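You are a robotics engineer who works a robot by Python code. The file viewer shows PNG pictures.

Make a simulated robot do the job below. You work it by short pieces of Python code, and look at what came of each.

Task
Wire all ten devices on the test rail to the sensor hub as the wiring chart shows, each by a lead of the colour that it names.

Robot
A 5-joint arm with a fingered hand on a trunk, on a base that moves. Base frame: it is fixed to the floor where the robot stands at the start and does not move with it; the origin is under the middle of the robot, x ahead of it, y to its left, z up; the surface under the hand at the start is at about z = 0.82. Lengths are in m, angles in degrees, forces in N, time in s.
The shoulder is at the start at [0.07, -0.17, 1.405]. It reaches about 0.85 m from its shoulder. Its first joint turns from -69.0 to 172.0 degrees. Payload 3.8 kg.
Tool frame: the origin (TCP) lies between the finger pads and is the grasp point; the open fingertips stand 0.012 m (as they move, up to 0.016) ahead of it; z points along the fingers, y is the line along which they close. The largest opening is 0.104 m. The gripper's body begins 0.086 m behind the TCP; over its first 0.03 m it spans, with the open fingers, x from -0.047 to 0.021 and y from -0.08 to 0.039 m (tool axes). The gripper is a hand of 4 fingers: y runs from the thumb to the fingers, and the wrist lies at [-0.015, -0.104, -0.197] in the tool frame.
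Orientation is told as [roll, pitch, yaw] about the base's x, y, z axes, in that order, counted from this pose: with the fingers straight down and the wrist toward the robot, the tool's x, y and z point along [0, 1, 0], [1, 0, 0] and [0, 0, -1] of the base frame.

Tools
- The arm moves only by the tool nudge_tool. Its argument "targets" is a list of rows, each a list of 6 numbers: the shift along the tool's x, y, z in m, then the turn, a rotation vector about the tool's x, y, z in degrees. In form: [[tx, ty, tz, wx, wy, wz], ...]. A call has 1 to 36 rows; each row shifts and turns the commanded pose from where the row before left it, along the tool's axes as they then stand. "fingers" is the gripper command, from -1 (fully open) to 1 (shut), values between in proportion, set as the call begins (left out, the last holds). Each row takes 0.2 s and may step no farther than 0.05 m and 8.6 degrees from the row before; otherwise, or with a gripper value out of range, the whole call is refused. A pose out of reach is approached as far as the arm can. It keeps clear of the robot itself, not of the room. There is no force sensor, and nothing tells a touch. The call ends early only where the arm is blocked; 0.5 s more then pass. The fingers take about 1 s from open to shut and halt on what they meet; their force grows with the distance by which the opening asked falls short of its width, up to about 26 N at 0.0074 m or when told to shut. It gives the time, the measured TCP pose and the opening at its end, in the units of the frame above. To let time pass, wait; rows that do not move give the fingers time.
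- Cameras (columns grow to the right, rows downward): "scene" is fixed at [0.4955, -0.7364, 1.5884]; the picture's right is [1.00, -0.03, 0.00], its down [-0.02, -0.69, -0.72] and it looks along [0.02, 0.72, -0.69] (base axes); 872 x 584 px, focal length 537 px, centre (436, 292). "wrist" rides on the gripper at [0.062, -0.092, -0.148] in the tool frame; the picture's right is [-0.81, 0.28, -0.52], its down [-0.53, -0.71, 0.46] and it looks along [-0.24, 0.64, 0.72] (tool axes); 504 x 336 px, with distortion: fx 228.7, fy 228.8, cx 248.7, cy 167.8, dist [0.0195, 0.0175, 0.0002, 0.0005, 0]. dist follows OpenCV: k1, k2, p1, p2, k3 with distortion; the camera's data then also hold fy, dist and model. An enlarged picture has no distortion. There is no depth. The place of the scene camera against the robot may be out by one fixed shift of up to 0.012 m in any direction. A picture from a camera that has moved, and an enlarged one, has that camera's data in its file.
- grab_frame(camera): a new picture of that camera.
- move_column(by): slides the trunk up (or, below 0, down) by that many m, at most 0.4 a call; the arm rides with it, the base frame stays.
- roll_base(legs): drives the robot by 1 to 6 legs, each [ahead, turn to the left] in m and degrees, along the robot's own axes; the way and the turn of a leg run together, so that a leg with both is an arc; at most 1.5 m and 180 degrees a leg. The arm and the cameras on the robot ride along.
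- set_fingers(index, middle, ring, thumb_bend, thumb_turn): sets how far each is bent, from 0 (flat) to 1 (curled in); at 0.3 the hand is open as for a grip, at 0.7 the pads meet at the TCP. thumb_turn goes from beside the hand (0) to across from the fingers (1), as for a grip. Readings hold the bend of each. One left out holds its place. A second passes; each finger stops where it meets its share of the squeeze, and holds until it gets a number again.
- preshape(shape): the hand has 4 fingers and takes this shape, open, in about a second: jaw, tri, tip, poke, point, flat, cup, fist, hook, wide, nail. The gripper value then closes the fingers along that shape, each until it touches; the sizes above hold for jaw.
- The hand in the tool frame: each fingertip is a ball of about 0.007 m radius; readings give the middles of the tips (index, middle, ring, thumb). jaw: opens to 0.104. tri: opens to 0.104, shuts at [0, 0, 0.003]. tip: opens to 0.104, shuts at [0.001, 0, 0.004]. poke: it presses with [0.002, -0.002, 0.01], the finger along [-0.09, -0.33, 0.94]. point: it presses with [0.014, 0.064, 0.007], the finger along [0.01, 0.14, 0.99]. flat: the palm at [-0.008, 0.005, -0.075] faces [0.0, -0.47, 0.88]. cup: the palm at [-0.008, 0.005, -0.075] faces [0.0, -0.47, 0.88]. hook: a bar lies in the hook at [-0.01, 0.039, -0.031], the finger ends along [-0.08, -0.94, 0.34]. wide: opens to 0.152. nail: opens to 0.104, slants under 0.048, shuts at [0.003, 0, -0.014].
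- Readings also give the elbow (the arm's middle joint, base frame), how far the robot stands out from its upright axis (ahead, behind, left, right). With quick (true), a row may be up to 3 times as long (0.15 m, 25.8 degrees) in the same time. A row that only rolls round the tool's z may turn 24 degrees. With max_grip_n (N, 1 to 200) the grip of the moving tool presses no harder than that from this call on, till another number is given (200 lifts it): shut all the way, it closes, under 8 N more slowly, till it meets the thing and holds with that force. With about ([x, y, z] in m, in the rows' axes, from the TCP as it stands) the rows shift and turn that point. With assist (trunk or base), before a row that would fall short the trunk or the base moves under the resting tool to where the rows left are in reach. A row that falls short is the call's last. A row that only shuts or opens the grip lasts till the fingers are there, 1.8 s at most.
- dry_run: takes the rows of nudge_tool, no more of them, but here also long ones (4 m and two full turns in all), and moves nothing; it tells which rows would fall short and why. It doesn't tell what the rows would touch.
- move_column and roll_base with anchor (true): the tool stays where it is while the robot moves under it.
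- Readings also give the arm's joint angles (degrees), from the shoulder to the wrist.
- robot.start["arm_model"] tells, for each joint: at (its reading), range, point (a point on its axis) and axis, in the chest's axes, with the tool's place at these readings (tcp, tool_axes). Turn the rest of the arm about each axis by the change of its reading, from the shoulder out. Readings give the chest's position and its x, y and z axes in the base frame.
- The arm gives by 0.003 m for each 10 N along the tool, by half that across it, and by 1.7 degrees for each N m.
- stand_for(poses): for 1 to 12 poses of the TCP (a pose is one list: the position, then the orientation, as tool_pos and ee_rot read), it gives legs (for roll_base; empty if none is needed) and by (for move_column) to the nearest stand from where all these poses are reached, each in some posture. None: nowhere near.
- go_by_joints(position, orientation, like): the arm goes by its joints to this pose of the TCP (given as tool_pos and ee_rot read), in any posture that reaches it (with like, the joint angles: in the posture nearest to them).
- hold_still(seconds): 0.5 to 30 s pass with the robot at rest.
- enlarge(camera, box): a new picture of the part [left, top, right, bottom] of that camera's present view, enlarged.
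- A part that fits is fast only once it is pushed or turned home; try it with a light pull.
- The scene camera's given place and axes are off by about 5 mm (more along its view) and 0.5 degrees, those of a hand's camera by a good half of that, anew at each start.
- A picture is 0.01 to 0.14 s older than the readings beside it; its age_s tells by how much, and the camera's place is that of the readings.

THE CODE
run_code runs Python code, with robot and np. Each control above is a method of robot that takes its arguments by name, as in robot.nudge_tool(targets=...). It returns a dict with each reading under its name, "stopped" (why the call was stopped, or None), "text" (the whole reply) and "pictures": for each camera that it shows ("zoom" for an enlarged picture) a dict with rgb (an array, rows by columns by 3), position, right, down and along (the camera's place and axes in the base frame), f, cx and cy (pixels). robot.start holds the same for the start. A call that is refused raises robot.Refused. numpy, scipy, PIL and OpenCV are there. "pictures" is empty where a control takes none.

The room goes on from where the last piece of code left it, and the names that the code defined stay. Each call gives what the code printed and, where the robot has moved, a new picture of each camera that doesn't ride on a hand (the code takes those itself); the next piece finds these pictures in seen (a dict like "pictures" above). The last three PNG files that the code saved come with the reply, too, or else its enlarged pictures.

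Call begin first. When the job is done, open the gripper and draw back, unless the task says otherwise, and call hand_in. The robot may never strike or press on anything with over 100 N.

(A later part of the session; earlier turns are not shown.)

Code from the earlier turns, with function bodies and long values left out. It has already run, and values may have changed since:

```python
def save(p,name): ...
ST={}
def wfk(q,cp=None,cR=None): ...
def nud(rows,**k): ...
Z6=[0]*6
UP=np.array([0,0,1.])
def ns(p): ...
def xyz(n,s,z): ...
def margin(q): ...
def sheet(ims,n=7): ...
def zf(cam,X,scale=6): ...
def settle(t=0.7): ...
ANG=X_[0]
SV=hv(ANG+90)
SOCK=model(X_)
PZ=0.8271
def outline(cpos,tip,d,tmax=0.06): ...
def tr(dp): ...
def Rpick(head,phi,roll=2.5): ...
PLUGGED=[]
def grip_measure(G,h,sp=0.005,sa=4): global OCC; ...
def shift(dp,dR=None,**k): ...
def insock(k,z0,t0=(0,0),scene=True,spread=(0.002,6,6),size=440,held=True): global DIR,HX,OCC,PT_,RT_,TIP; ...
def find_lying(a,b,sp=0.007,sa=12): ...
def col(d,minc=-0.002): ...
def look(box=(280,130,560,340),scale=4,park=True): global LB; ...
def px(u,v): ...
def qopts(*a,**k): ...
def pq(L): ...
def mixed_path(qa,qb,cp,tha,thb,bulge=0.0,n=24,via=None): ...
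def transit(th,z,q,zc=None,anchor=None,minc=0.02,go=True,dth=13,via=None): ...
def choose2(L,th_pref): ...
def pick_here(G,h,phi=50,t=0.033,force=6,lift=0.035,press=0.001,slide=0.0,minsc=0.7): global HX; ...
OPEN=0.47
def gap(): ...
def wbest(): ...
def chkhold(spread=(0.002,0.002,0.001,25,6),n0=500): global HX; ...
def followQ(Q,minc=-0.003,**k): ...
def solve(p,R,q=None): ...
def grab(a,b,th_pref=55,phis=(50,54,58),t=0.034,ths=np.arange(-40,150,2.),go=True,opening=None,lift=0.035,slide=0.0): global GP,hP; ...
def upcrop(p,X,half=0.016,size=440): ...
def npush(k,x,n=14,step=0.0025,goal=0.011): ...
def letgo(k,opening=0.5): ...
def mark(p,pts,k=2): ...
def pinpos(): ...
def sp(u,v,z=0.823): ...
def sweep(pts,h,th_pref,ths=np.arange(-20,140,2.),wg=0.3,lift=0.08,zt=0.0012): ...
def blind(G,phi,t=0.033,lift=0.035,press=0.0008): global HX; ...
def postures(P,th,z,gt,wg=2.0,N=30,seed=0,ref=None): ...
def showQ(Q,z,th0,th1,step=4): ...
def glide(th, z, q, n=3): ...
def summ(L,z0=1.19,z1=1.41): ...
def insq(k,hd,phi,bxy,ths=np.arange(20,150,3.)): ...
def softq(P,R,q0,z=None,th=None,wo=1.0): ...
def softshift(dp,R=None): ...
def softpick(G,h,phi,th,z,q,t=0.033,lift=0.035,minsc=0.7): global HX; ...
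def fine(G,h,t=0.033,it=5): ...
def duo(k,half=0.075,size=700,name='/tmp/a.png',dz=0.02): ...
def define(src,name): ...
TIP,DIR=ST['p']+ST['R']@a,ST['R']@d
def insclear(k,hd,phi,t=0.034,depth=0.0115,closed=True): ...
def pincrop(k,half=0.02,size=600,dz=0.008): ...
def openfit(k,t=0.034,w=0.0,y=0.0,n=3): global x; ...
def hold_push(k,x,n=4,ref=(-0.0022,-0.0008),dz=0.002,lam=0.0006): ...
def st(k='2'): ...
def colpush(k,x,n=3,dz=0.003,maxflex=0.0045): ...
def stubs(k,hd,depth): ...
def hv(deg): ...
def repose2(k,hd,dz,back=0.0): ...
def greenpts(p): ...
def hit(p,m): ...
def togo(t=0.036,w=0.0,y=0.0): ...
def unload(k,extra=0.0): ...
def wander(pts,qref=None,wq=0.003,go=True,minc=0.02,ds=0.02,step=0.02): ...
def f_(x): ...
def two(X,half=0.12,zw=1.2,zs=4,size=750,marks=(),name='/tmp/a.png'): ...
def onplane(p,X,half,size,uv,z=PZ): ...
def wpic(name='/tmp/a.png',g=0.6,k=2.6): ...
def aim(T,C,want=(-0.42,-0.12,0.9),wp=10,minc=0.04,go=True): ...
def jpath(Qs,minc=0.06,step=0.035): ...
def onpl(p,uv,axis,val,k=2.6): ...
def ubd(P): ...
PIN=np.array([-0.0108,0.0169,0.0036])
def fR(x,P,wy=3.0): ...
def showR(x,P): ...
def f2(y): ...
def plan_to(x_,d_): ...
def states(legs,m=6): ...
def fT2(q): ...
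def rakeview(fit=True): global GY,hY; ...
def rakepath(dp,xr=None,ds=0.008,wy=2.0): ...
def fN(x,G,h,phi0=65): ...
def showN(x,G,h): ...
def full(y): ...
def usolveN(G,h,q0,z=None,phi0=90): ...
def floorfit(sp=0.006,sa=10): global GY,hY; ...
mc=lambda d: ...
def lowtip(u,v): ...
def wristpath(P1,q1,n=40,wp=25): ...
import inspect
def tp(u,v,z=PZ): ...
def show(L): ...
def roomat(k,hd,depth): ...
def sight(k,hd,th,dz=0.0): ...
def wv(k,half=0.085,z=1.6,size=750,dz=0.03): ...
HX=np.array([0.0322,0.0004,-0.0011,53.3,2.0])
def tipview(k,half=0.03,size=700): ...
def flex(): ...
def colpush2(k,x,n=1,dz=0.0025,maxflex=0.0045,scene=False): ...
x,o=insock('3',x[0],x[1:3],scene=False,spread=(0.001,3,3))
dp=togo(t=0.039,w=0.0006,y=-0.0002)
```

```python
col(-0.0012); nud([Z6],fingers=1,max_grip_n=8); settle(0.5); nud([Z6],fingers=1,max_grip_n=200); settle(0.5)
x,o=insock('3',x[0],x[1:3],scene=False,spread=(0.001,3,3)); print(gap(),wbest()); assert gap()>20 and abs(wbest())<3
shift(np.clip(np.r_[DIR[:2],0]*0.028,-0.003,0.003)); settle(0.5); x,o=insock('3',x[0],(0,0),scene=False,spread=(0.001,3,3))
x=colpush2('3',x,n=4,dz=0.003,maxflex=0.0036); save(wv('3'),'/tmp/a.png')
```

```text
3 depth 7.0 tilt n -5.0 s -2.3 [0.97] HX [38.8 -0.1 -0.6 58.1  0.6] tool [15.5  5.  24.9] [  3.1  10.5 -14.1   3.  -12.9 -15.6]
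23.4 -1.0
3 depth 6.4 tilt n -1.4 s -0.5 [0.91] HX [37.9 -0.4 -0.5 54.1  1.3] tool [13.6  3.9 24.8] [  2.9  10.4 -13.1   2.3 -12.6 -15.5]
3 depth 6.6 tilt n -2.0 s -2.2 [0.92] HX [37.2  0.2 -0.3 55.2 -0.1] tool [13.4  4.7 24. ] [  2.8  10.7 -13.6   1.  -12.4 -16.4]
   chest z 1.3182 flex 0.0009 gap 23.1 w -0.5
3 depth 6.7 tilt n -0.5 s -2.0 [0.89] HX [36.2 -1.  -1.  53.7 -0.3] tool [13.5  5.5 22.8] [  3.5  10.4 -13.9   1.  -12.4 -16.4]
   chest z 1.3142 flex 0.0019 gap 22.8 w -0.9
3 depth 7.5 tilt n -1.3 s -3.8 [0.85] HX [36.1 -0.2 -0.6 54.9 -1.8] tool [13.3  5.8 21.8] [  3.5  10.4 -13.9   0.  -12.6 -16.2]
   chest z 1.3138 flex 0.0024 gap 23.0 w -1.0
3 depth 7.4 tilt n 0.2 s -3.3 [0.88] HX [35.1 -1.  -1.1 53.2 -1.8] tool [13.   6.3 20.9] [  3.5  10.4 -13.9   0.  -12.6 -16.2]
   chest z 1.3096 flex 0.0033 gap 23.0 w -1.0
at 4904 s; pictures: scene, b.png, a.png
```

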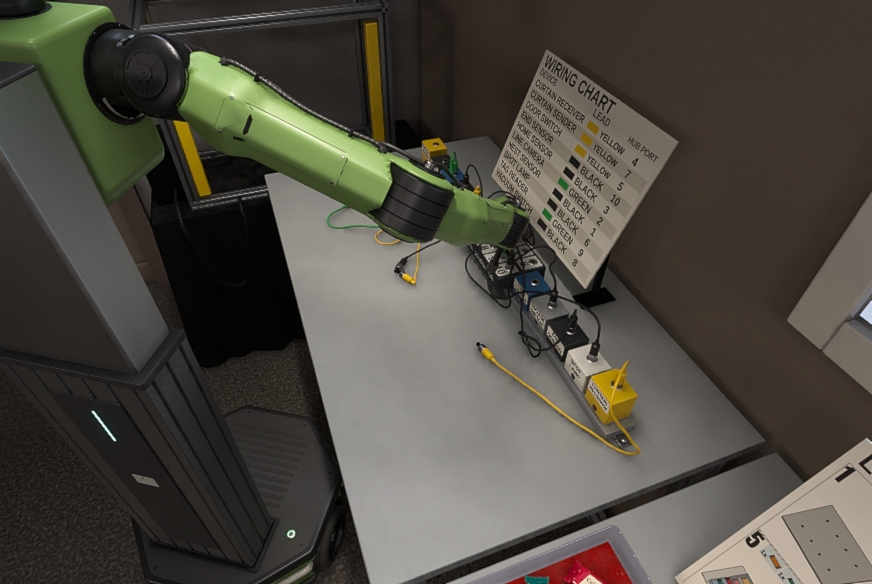

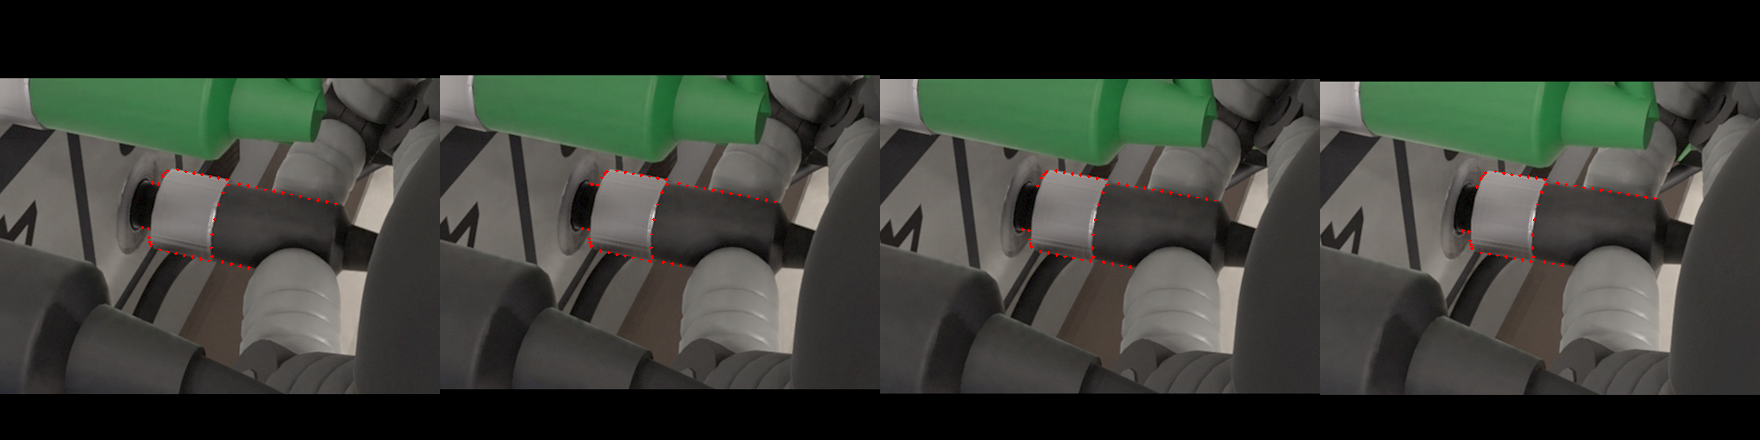

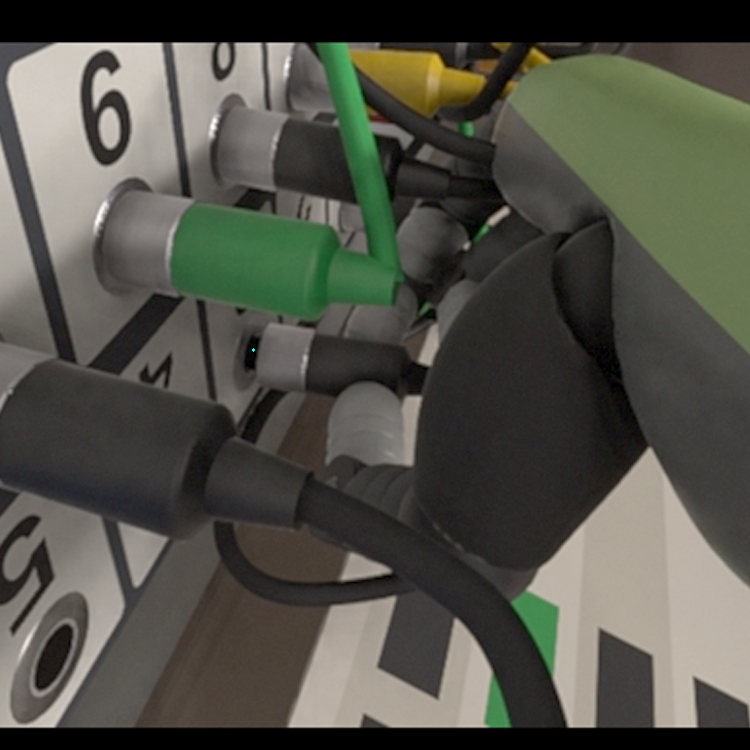

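```python
tr(-SV*0.0016); settle(0.5); x,o=insock('3',x[0],(0,-1),scene=False,spread=(0.002,3,3)); print(flex())
x=colpush2('3',x,n=2,dz=0.0025,maxflex=0.0043); save(wv('3'),'/tmp/a.png')
```

```text
3 depth 7.2 tilt n 1.3 s -2.3 [0.88] HX [34.7 -1.7 -1.4 51.7 -1.1] tool [13.1  6.2 20.7] [  3.5  10.4 -13.9   0.  -12.6 -16.2]
0.0032256896965137307
3 depth 10.5 tilt n 3.2 s -0.1 [0.72] HX [34.8 -2.1 -1.8 49.3  0.5] tool [12.5  5.5 17.6] [  2.8  10.9 -13.5   0.  -12.6 -16.2]
   chest z 1.3092 flex 0.0027 gap 23.5 w -0.9
at 4907 s; pictures: scene, b.png, a.png
```

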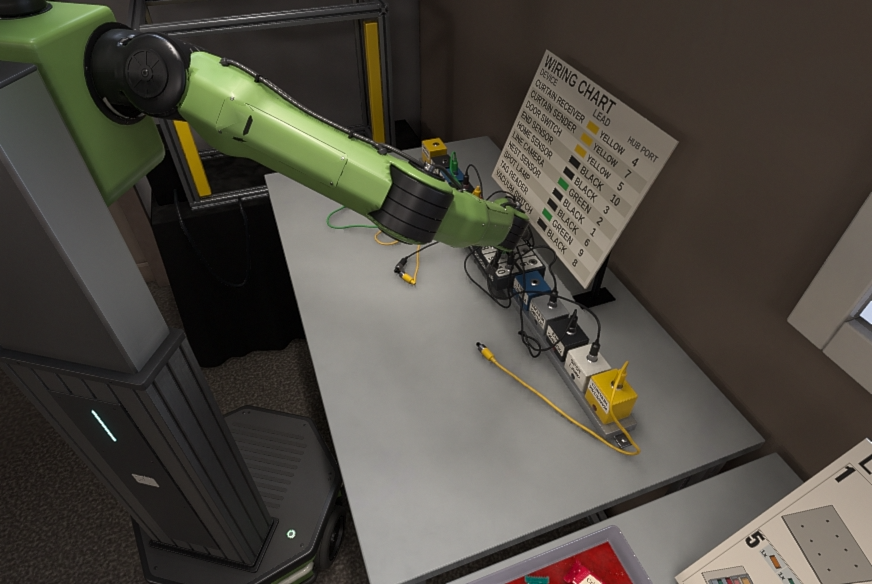

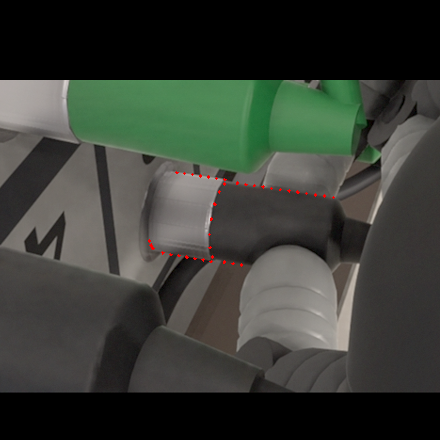

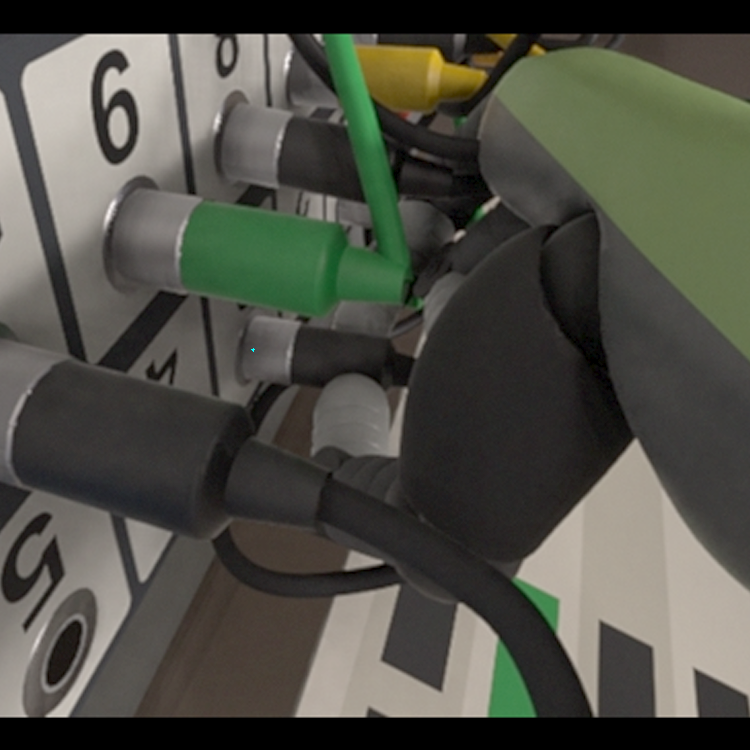

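```python
x=colpush2('3',x,n=1,dz=0.0025); a_=upcrop(zf('wrist',SOCK['3'],6),SOCK['3']+UP*0.004)
unload('3',extra=0.001); x,o=insock('3',0.0104,(0,0),scene=False,spread=(0.002,2,2)); b_=upcrop(zf('wrist',SOCK['3'],6),SOCK['3']+UP*0.004); print(flex())
col(-0.001)
for f in (0.8,0.64): nud([Z6]*2,fingers=f)
settle(0.5); x,o=insock('3',0.0104,(0,0),scene=False,spread=(0.002,2,2)); c_=upcrop(zf('wrist',SOCK['3'],6),SOCK['3']+UP*0.004); save(np.hstack([a_,b_,c_]),'/tmp/a.png')
```

```text
3 depth 10.5 tilt n 2.8 s -0.6 [0.7] HX [34.7 -1.8 -1.6 49.9 -0.1] tool [12.4  5.5 17.4] [  3.2   9.5 -12.8   0.  -12.6 -16.2]
   chest z 1.3063 flex 0.0037 gap 22.1 w -1.7
[13.6  3.2 20. ] chest [-0.001  -0.061   1.3175] [-0.0001  0.0001] rot [-52.4, 1.4, 122.8] [  2.9  11.8 -13.2   3.4 -12.2 -15.9]
3 depth 11.3 tilt n -1.5 s 0.6 [0.77] HX [38.  -0.4 -0.4 53.7  2.3] tool [13.6  3.2 20. ] [  2.9  11.8 -13.2   3.4 -12.2 -15.9]
0.00014033975634863911
3 depth 11.2 tilt n -2.9 s -0.3 [0.85] HX [38.1  1.   2.  55.3  2. ] tool [13.4  0.9 20.2] [  2.9  16.5 -14.4   2.4 -17.5 -15.2]
at 4915 s; pictures: scene, b.png, a.png
```

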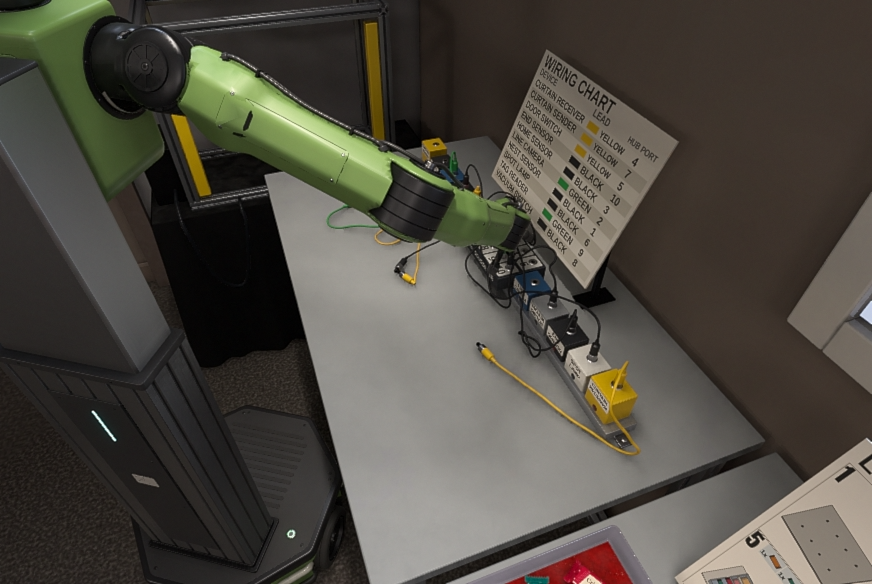

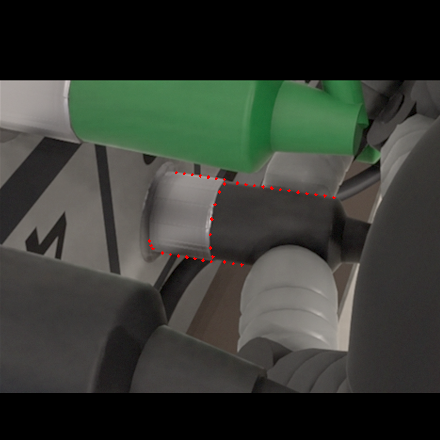

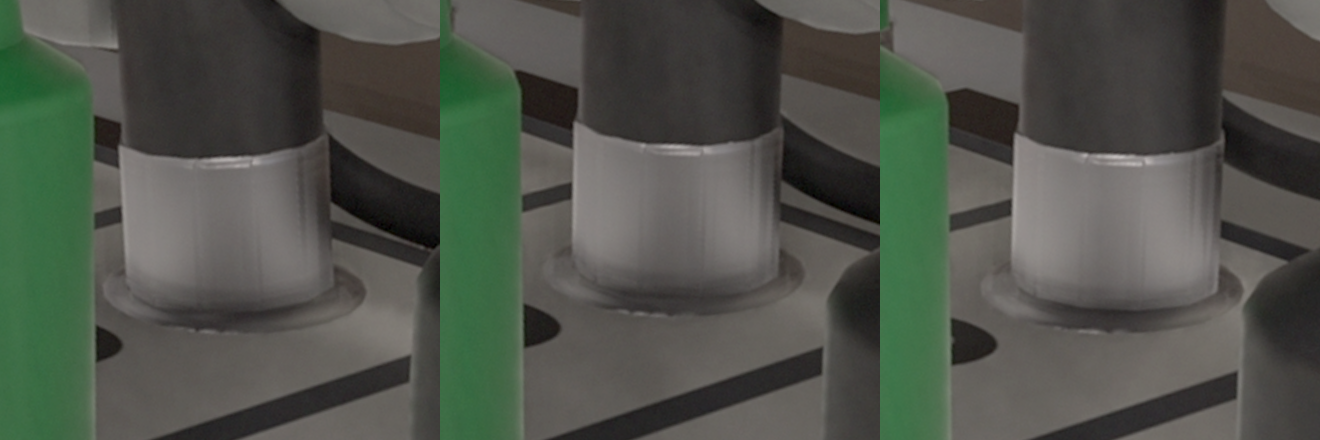

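```python
def backout(k,hd):
    H=hv(ANG+hd); shift(UP*0.008+SV*0.0015); shift(-H*0.006+UP*0.009); shift(-H*0.008+UP*0.01); shift(-H*0.010+UP*0.010); shift(-H*0.010+UP*0.012); col(0.03); settle(0.5)
    if k not in PLUGGED: PLUGGED.append(k)
backout('3',14); save(wv('3',dz=0.05,half=0.1,z=1.3),'/tmp/b.png'); col(min(0.07,1.483-ST['cp'][2])); nud([Z6],fingers=OPEN); print(PLUGGED)
look((290,130,650,400),4)
```

```text
['10', 'ES', '6', '7', '8', '9', 'TR', 'CR', 'VS', 'SL', 'DS', 'NS', '1', '2', '3']
at 4930 s; pictures: scene, b.png, a.png
```

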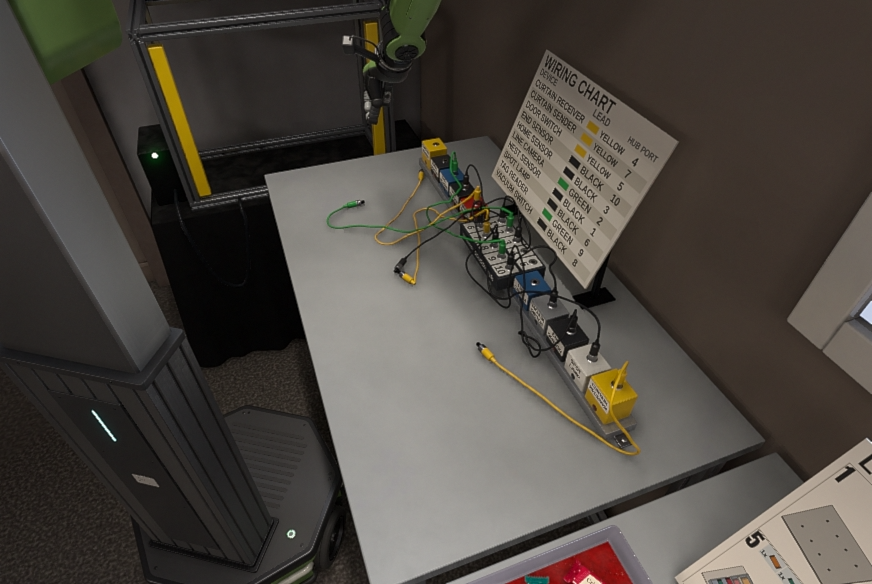

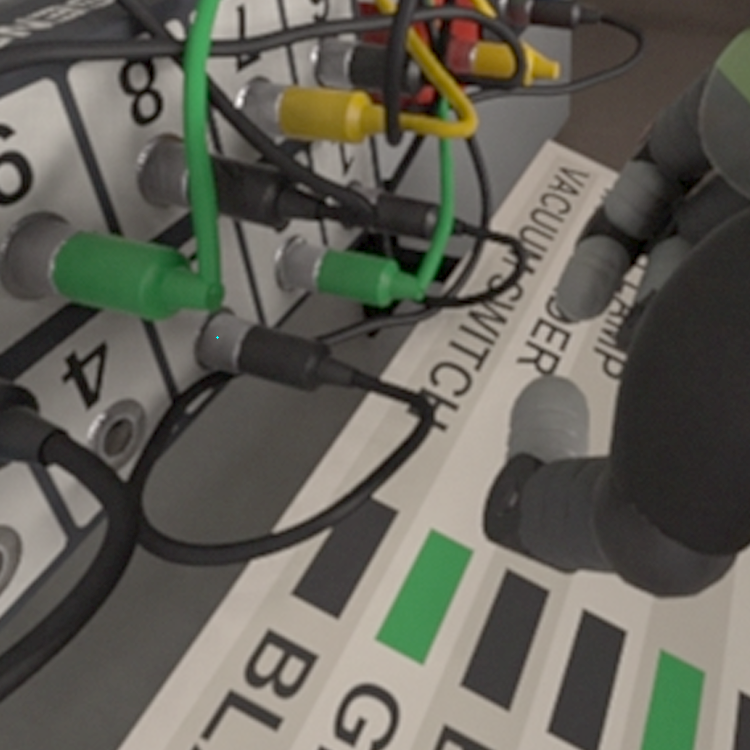

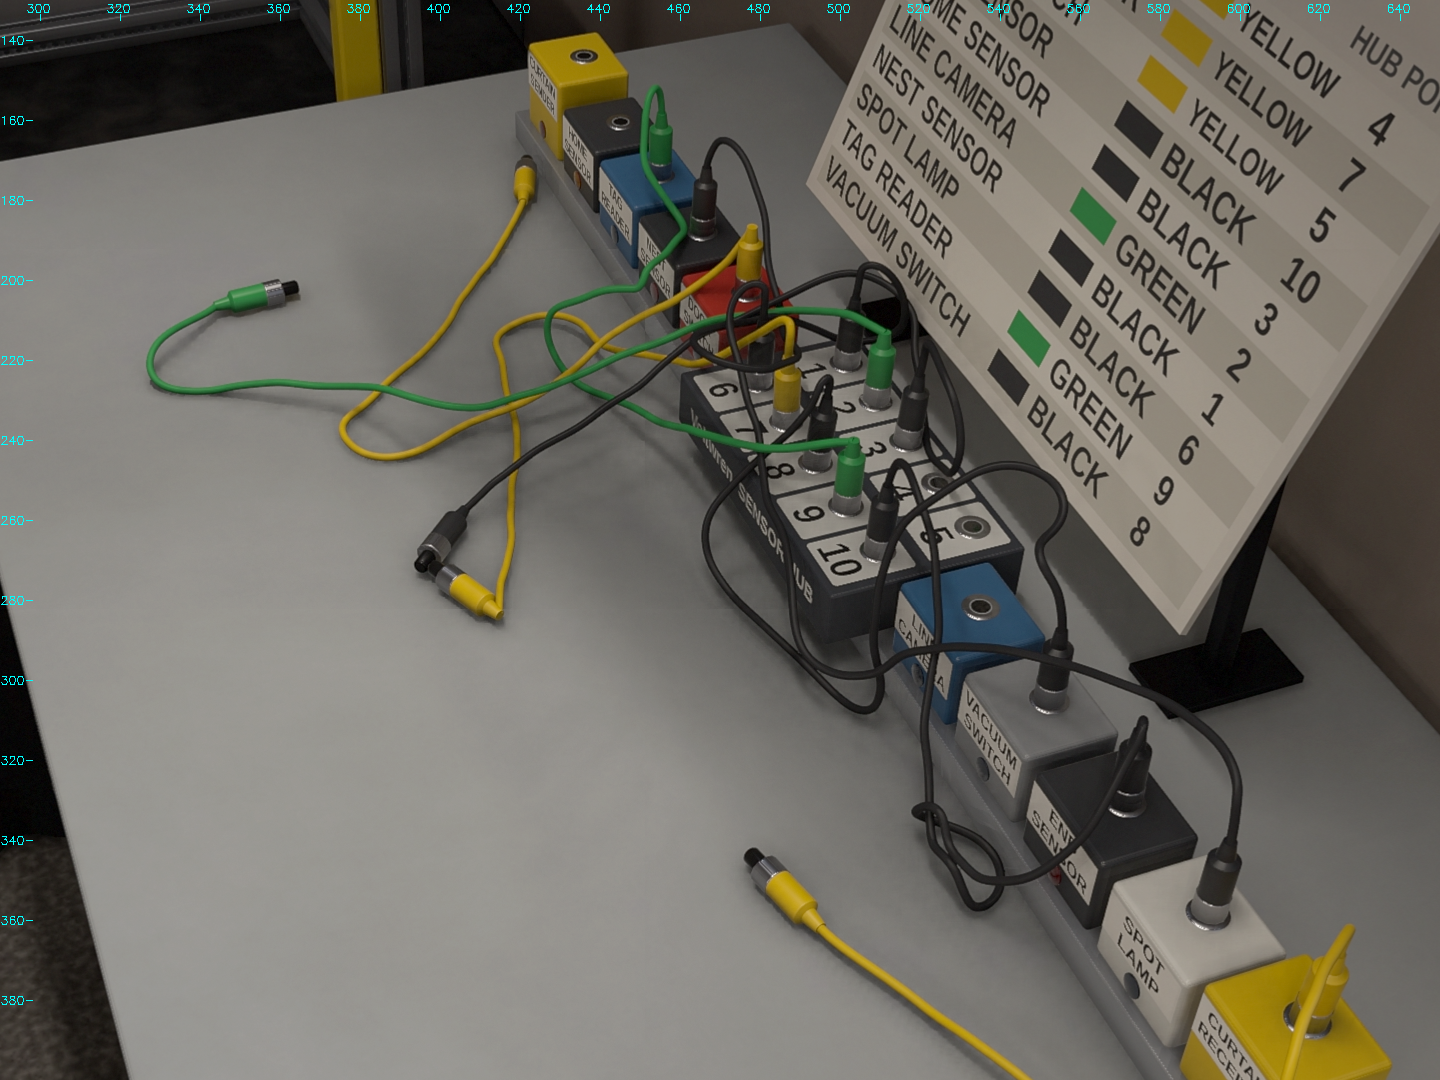

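```python
GA,hA,o=find_lying(px(420,568),px(467,508)); GY2,hY2,o2=find_lying(px(430,563),px(500,612)); save(sheet(o+o2,2),'/tmp/a.png')
def pl(L): return [(int(l[0]),float(round(l[1],2)),float(round(l[3],1)),int(margin(l[2]))) for l in L]
for phi in (55,70,90,105,120,-60,-90,-120): print(phi,pl(qopts(GA,hA,phi,np.arange(-40,150,6.))))
for h_ in (215,200,185,170): print(h_,pl(qopts(GA,h_,55,np.arange(-40,150,6.))))
```

```text
plug [0.4741 0.0107 0.8271] head -116.0 [1.92]
plug [ 0.4707 -0.0434  0.8271] head 131.3 [1.53]
55 []
70 []
90 [(68, 1.19, 1.8, 7)]
105 [(68, 1.2, 2.0, 10), (74, 1.24, 2.3, 5), (122, 1.42, 2.6, 4)]
120 [(68, 1.21, 2.2, 13), (74, 1.25, 2.4, 10), (80, 1.29, 2.5, 8), (86, 1.32, 2.5, 7), (92, 1.35, 2.5, 7), (98, 1.38, 2.5, 8), (104, 1.41, 2.4, 10)]
-60 []
-90 [(86, 1.37, 1.9, 18)]
-120 [(86, 1.21, 3.4, 6)]
215 []
200 [(74, 1.18, 2.1, 9), (80, 1.21, 2.4, 5), (128, 1.32, 3.8, 4)]
185 [(74, 1.2, 2.3, 10), (80, 1.24, 2.5, 8), (86, 1.27, 2.7, 6), (92, 1.29, 2.8, 5), (98, 1.31, 2.8, 5), (104, 1.33, 2.9, 5), (110, 1.35, 3.0, 7), (116, 1.36, 3.2, 9), (122, 1.37, 3.9, 12)]
170 [(68, 1.18, 2.1, 15), (74, 1.23, 2.4, 12), (80, 1.26, 2.5, 10), (86, 1.3, 2.6, 10), (92, 1.33, 2.6, 10), (98, 1.35, 2.7, 11), (104, 1.38, 2.7, 13), (110, 1.4, 3.0, 16), (116, 1.41, 3.9, 20)]
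at 4930 s; pictures: a.png
```

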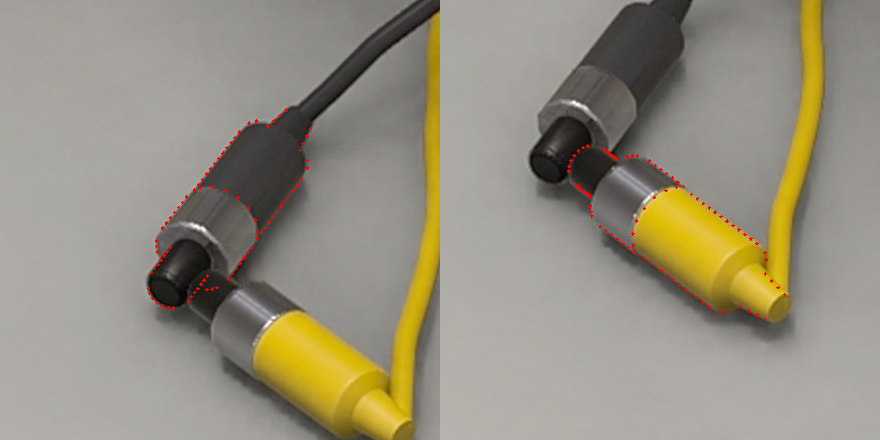

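```python
for G_,h_ in ((xyz(0.49,0.23,PZ),150),(xyz(0.49,0.23,PZ),170),(xyz(0.47,0.20,PZ),160),(xyz(0.44,0.26,PZ),155)):
    for phi in (95,105,115): print(np.round(ns(G_),2),h_,phi,pl(qopts(G_,h_,phi,np.arange(40,150,8.))))
for phi in (95,105,115): pq(qopts(GA,hA,phi,np.arange(60,90,4.)))
```

```text
[0.49 0.23 0.83] 150 95 [(80, 1.35, 2.3, 39)]
[0.49 0.23 0.83] 150 105 [(88, 1.25, 2.0, 29), (96, 1.33, 3.5, 44), (104, 1.38, 5.1, 47)]
[0.49 0.23 0.83] 150 115 [(96, 1.22, 2.0, 19), (104, 1.3, 3.0, 33), (112, 1.35, 3.7, 39), (120, 1.39, 4.3, 32)]
[0.49 0.23 0.83] 170 95 [(40, 1.41, 3.3, 4), (48, 1.34, 1.2, 8), (104, 1.27, 2.6, 5), (112, 1.32, 2.0, 10)]
[0.49 0.23 0.83] 170 105 [(72, 1.32, 1.1, 31)]
[0.49 0.23 0.83] 170 115 [(88, 1.25, 3.2, 33)]
[0.47 0.2  0.83] 160 95 [(112, 1.35, 0.9, 14)]
[0.47 0.2  0.83] 160 105 [(80, 1.25, 2.0, 30), (88, 1.33, 4.9, 39)]
[0.47 0.2  0.83] 160 115 [(96, 1.25, 3.6, 25), (104, 1.3, 4.9, 30), (112, 1.32, 5.9, 24)]
[0.44 0.26 0.83] 155 95 [(88, 1.35, 3.1, 42), (120, 1.42, 5.7, 30)]
[0.44 0.26 0.83] 155 105 [(96, 1.26, 2.5, 29), (104, 1.33, 4.0, 38), (112, 1.37, 5.5, 39)]
[0.44 0.26 0.83] 155 115 [(104, 1.24, 2.4, 19), (112, 1.3, 3.2, 31), (120, 1.35, 3.8, 32), (128, 1.39, 4.2, 25), (136, 1.41, 4.6, 19)]
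  th 68 z 1.196 [-58. 121. 104.  28.  44.] m 8 g 1.8
  th 72 z 1.226 [-61. 116. 101.  26.  40.] m 4 g 2.1
  th 68 z 1.204 [-56. 114. 108.  19.  33.] m 10 g 2.0
  th 72 z 1.232 [-59. 108. 106.  18.  29.] m 7 g 2.2
  th 76 z 1.256 [-61. 102. 103.  18.  26.] m 4 g 2.4
  th 64 z 1.173 [-50. 112. 114.  13.  26.] m 16 g 1.9
  th 68 z 1.208 [-53. 105. 112.  13.  21.] m 12 g 2.1
  th 72 z 1.237 [-56.  98. 109.  13.  17.] m 10 g 2.3
  th 76 z 1.262 [-58.  92. 106.  14.  14.] m 8 g 2.4
  th 80 z 1.284 [-59.  86. 102.  15.  11.] m 6 g 2.5
  th 84 z 1.305 [-60.  80.  99.  17.   8.] m 5 g 2.6
  th 88 z 1.324 [-61.  75.  95.  19.   6.] m 5 g 2.6
at 4930 s; pictures: none, as the robot has not moved
```

```python
o=grab(px(420,568),px(467,508),68,phis=(105,),t=0.033,ths=np.arange(66,72,1.))
```

```text
plug [0.4741 0.0107 0.8271] head -115.9 [1.93]
phi 105
  th 68 z 1.204 [-56. 114. 108.  19.  33.] m 10 g 2.0
 pick offset [ -0.2  -1.2 -19.8] head -116.8 [1.2]
 pick offset [-0.4  0.7 -6.8] head -117.1 [1.04]
HX [ 31.3   2.3   0.3 102.1   0.9] [1.37] open 0.0115 [  3.1  12.5 -13.8   1.8 -13.2 -14.4]
w 1.5 gap 25.7
  hold [ 31.4   2.5   0.2 101.9   1.7] [1.34] w 1.4 gap 26.4 [  3.4  12.5 -14.1   2.9 -13.9 -14.5]
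at 4947 s; pictures: scene, a.png
```

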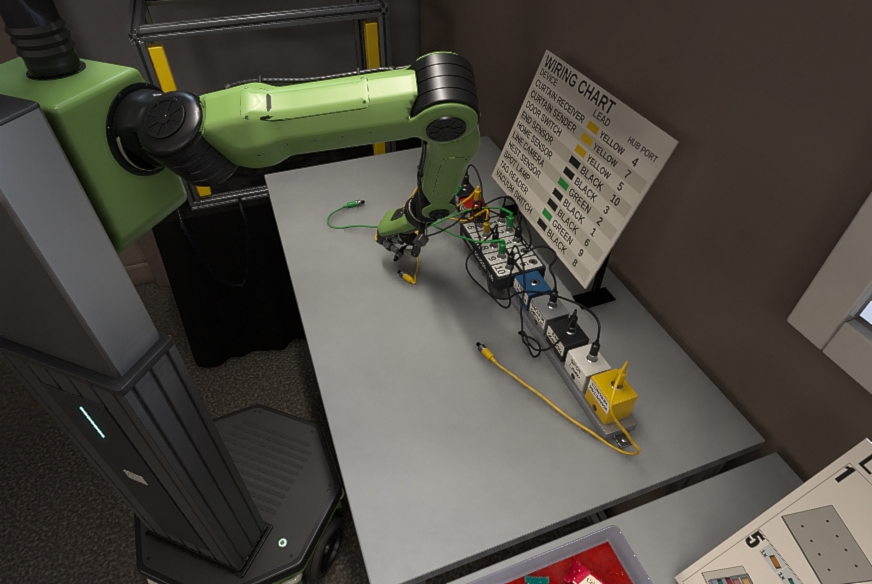

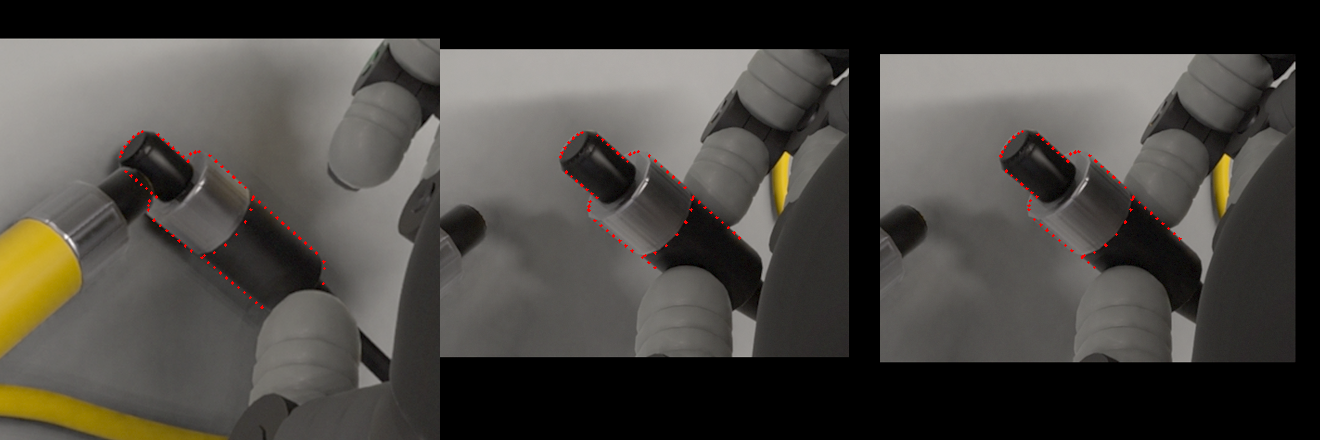

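```python
nud([Z6],fingers=1,max_grip_n=12); G_=xyz(0.487,0.245,PZ); pq(qopts(G_,145,102,np.arange(76,110,3.)))
def lay2(G,hd,phi,th_pref,run=0.06,via=None,hgt=0.07,rel=0.45,ths=np.arange(-20,150,2.)):
    L=[l for l in qopts(G,hd,phi,ths) if l[1]<1.43]; assert L,'no posture'; th,z,q,g=choose2(L,th_pref); pq([(th,z,q,g)]); R=Rpick(hd,phi,0)
    qs,_=softq(G-hv(hd)*run,R,q.copy(),z,th)
    zc=min(1.48,max(ST['cp'][2]+PZ+hgt-pinpos()[2],z+hgt)); transit(th,z,qs,zc,via=via,minc=0.006,dth=9); assert gap()>19,'lost'
    col(PZ+0.03-pinpos()[2]); q,e=softq(G+UP*0.03,R,q.copy()); print(' att',np.round(e,1),np.round(q))
    followQ(mixed_path(ST['q'].copy(),q,ST['cp'],ST['th'],ST['th'],0,8)[1:],step=0.012); settle(0.5); print(' gap',gap())
    col(PZ+0.002-pinpos()[2]); settle(0.5); nud([Z6]*3,fingers=rel); col(0.02); col(min(0.08,1.483-ST['cp'][2])); settle(0.5)
lay2(G_,145,102,92,hgt=0.08); look((290,130,650,400),4)
```

```text
th 88 z 1.231 [  4.  28. 110. -91.  33.] m 24 g 1.6
  th 91 z 1.275 [ -1.  30. 105. -83.  38.] m 32 g 2.1
  th 94 z 1.308 [ -5.  32. 101. -77.  43.] m 38 g 2.6
  th 97 z 1.336 [ -8.  34.  97. -72.  48.] m 43 g 3.1
  th 100 z 1.359 [-11.  35.  93. -67.  52.] m 47 g 3.6
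  th 103 z 1.379 [-14.  36.  90. -63.  57.] m 51 g 4.1
  th 106 z 1.396 [-16.  38.  86. -60.  61.] m 49 g 4.7
  th 109 z 1.410 [-19.  39.  84. -57.  65.] m 47 g 5.3
  th 92 z 1.287 [ -2.  31. 103. -81.  40.] m 34 g 2.3
 transit: zc 1.367 turns 3 clear 0.076 far 0.00 n 0.48..0.53 s 0.00..0.20 z 0.89..0.98
 att [-0.2  1.5  0.5] [ -4.  31. 104. -79.  41.]
 gap 25.9
at 4979 s; pictures: scene, a.png
```

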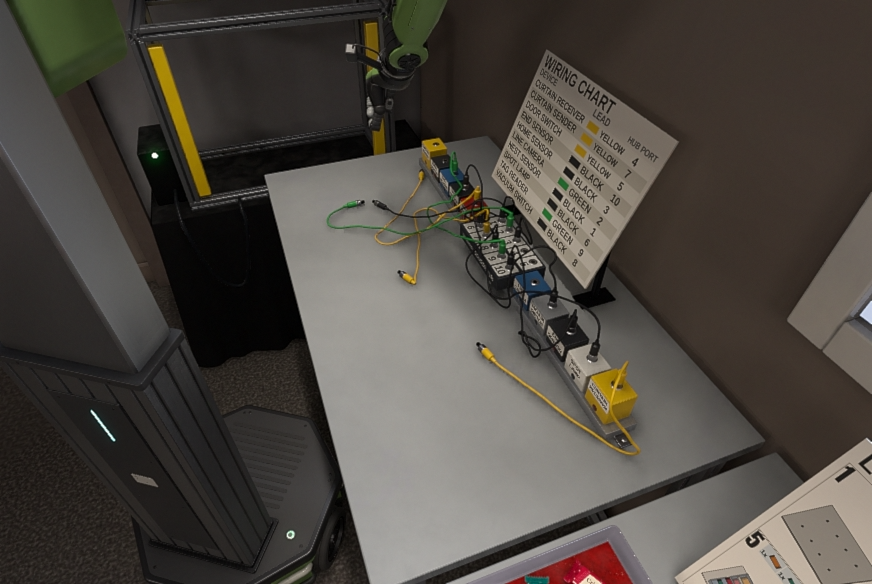

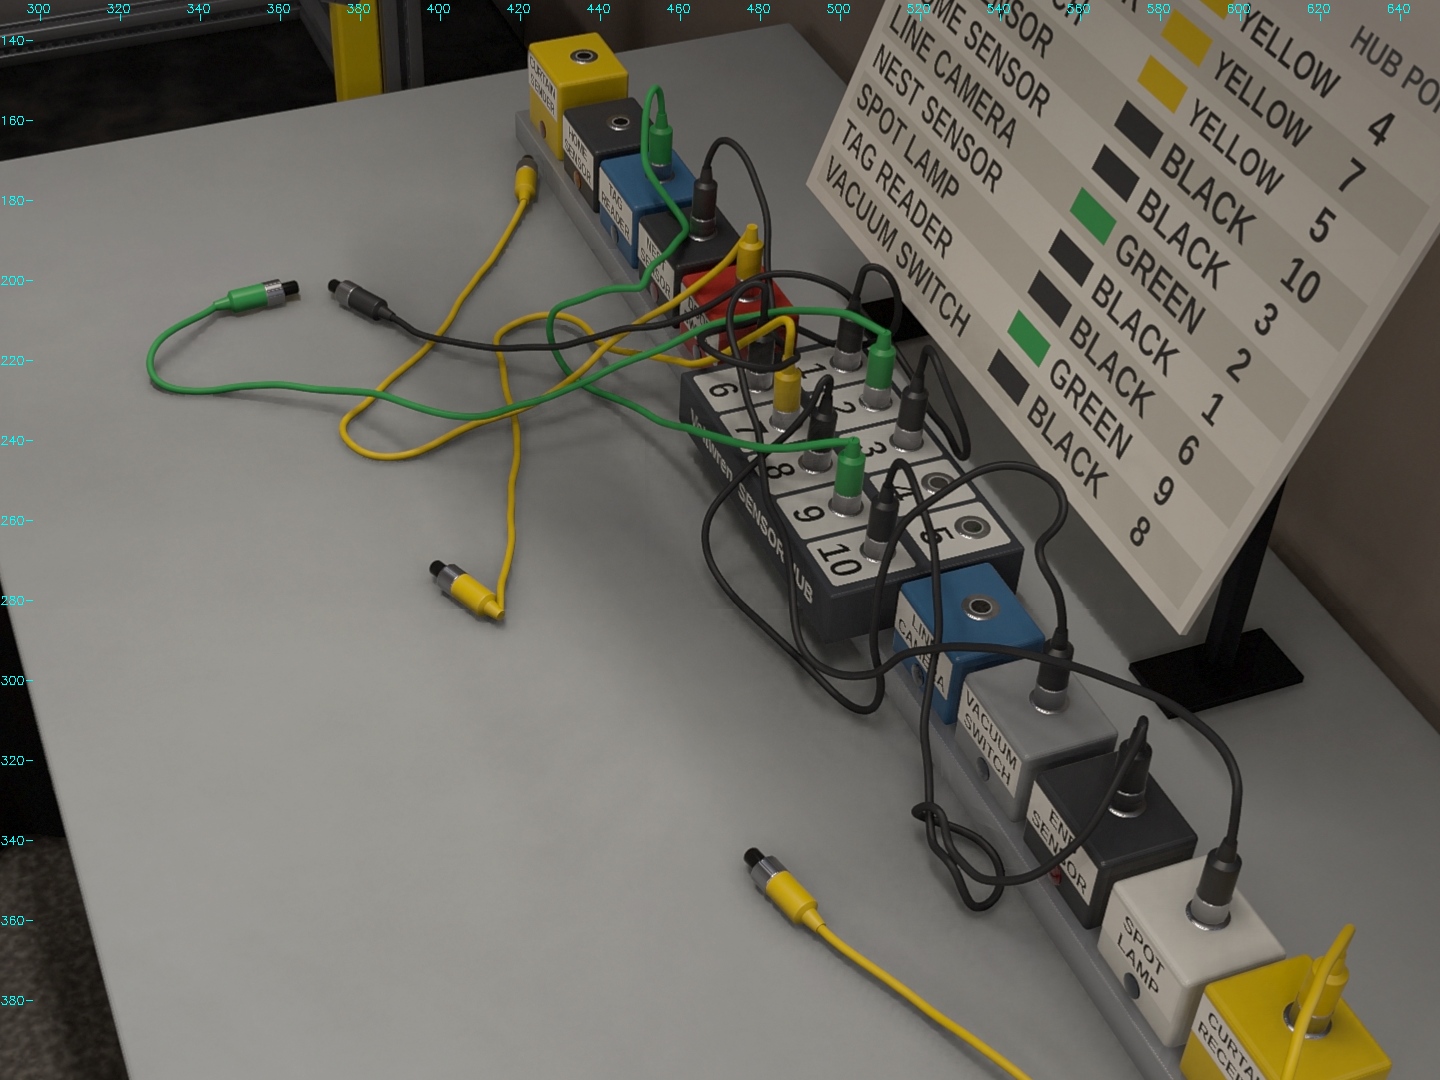

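```python
s_=inspect.getsource(pick_here).replace("col(0.008); col(lift-0.008); settle(0.5)","col(0.005); nud([Z6],fingers=1,max_grip_n=12); settle(0.5); col(lift-0.005); settle(0.5)"); define(s_,'pick_here2')
s_=inspect.getsource(grab).replace("max_grip_n=9","max_grip_n=13"); define(s_,'grab2')
o=grab(px(330,284),px(395,320),85,phis=(54,55,57),t=0.036,ths=np.arange(40,125,1.))
```

```text
plug [0.4936 0.2343 0.8271] head 137.4 [2.17]
phi 54
  th 93 z 1.210 [-41.  79. 111. -25. 136.] m 24 g 1.7
 pick offset [ -1.6  -1.3 -16.8] head 136.6 [1.33]
 pick offset [ 0.5 -0.6 -5.8] head 136.7 [1.63]
HX [37.   6.2 -0.2 55.4 -0.6] [1.68] open 0.0072 [  3.2   9.9 -13.2   3.6 -14.7 -15.2]
w 3.3 gap 24.6
  hold [37.   6.6 -0.  55.7 -0.9] [1.65] w 3.6 gap 24.6 [  3.2   9.9 -13.2   3.6 -14.7 -15.2]
at 4997 s; pictures: scene, a.png
```

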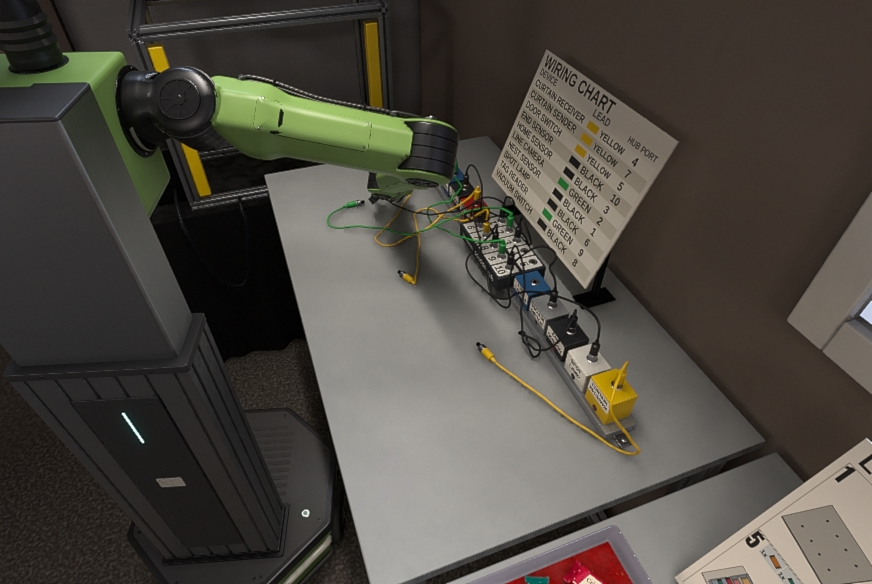

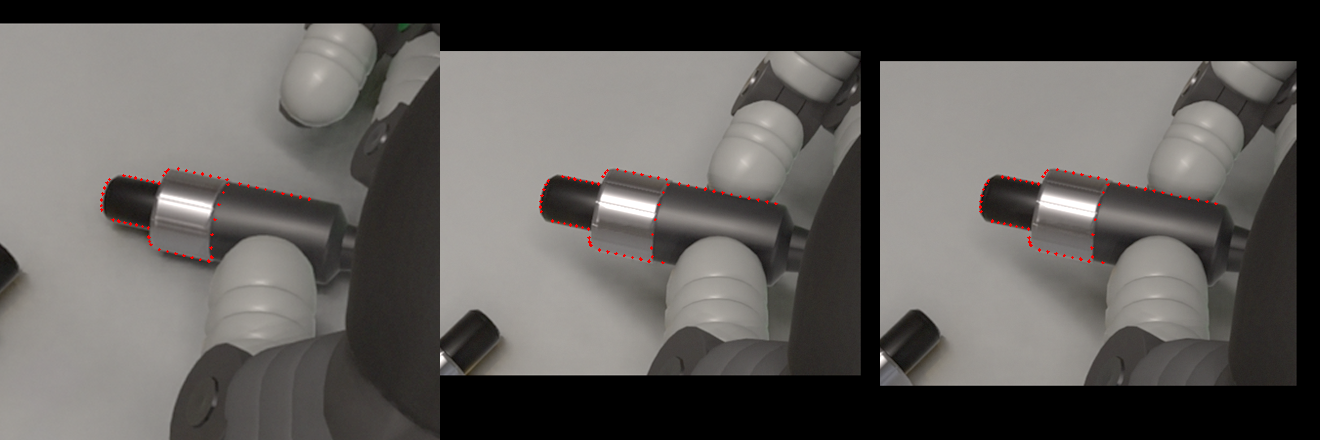

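```python
def tableseat(press=0.0008,f=13,lift=0.035):
    nud([Z6],fingers=1,max_grip_n=5); col(PZ+0.008-pinpos()[2]); settle(0.5); col(PZ-press-pinpos()[2]); settle(0.5); print(np.round(ns(pinpos()),4),gap(),flex())
    col(0.005); nud([Z6],fingers=1,max_grip_n=f); settle(0.5); col(lift-0.005); HX[1]=0.002; o=chkhold(spread=(0.002,0.003,0.001,10,5)); save(sheet(o,len(o)),'/tmp/a.png')
print(np.round(ns(pinpos()),4)); tableseat(press=0.002)
```

```text
[0.4951 0.231  0.8626]
[0.4952 0.2333 0.8301] 24.7 0.001858605854878263
  hold [36.9  6.7  0.  55.6 -0.6] [1.63] w 3.4 gap 24.4 [  3.    9.7 -13.9   3.5 -14.7 -15. ]
at 5004 s; pictures: scene, a.png
```

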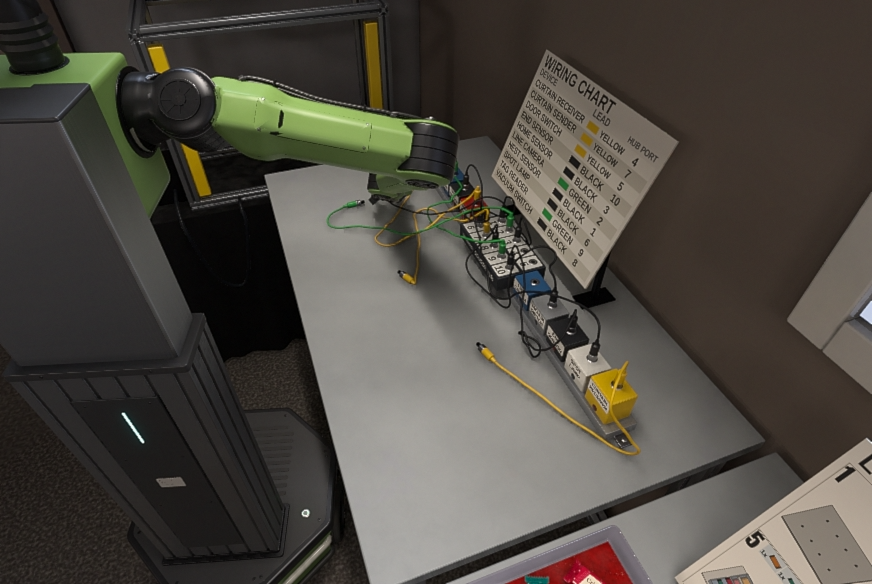

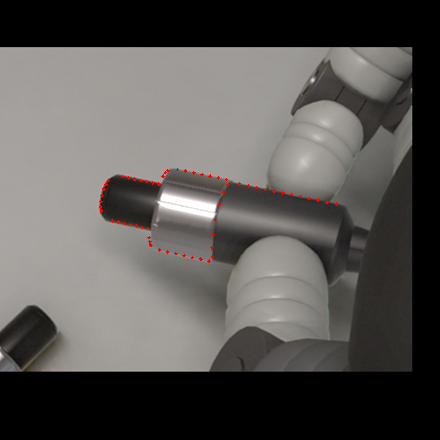

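```python
q,e=softq(pinpos(),Rpick(137,61),ST['q'].copy()); print(np.round(q),np.round(e,1))
try:
    p0,R0_=wfk(ST['q']); R_=Rpick(137,61); q,z=solve(pinpos()-R_@PIN,R_,ST['q'].copy()); print(np.round(q),z-ST['cp'][2]); shift(pinpos()-R_@PIN-ST['p'],R_@ST['R'].T); settle(0.5)
except Exception as ex: print('ex',ex)
print(np.round(ns(pinpos()),4)); tableseat(press=0.0012)
```

```text
[-40.  77. 112. -29. 129.] [5.2 0.7 1.1]
[-47.  91. 115. -33. 144.] -0.01088656611430161
[0.4927 0.2323 0.8607]
[0.4922 0.2328 0.8284] 22.8 0.002265907722678646
  hold [35.8  2.9 -2.1 57.   0.6] [1.66] w 3.8 gap 24.0 [  2.6  10.5 -13.    3.6 -13.5 -15.4]
at 5014 s; pictures: scene, a.png
```

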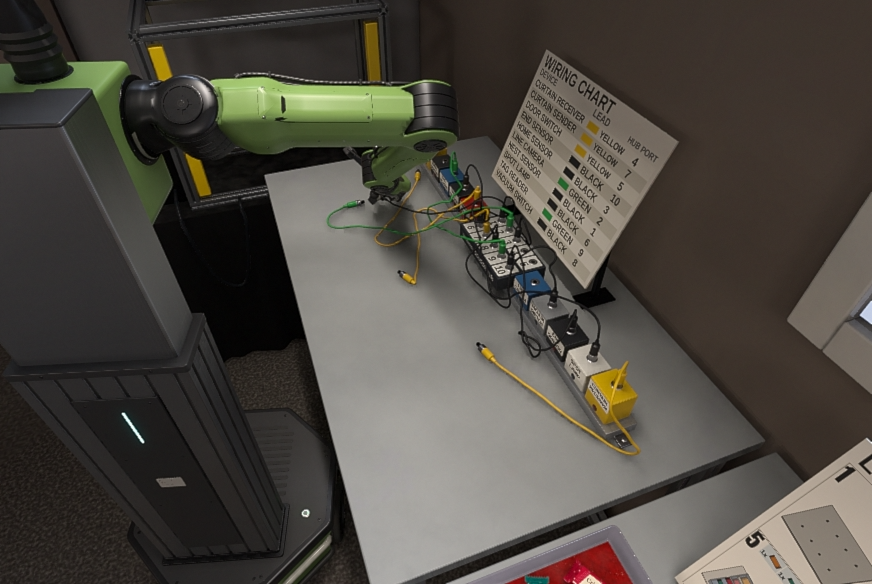

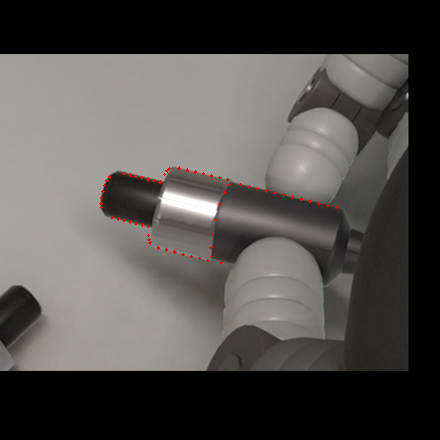

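```python
nud([Z6],fingers=1,max_grip_n=5); col(PZ+0.010-pinpos()[2]); settle(0.5); col(PZ+0.0035-pinpos()[2]); settle(0.5)
nud([Z6]*3,fingers=OPEN); settle(0.5); col(0.003); settle(0.5)
G,h,s,o,pt,Rt=grip_measure(pinpos()*[1,1,0]+UP*PZ+0.003*hv(137),137.,sp=0.005,sa=8); dp=G+(0.033-0.0355)*hv(h)-(pt+Rt@PIN); print(np.round(ns(dp)*1000,1),h,s,np.round(ns(pinpos()),4))
if np.linalg.norm(dp[:2])>0.0008: shift(dp*[1,1,0]); settle(0.5)
col(PZ-0.0012-pinpos()[2]); settle(0.5); print(np.round(ns(pinpos()),4),flex())
nud([Z6],fingers=1,max_grip_n=5); col(0.005); nud([Z6],fingers=1,max_grip_n=12); settle(0.5); col(0.03); HX=np.array([0.0355,0.001,0,61,0.]); o=o+chkhold(spread=(0.002,0.003,0.001,10,5)); save(sheet(o,len(o)),'/tmp/a.png')
```

```text
[ 3.1 -2.7 -3.1] 134.6770664526125 [1.41] [0.4928 0.232  0.8324]
[0.4964 0.2306 0.8295] 0.0004998796580179199
  hold [37.9  3.   0.1 57.7 -1.4] [1.73] w 1.1 gap 25.4 [  2.7  11.3 -13.4   2.7 -14.1 -14.7]
at 5029 s; pictures: scene, a.png
```

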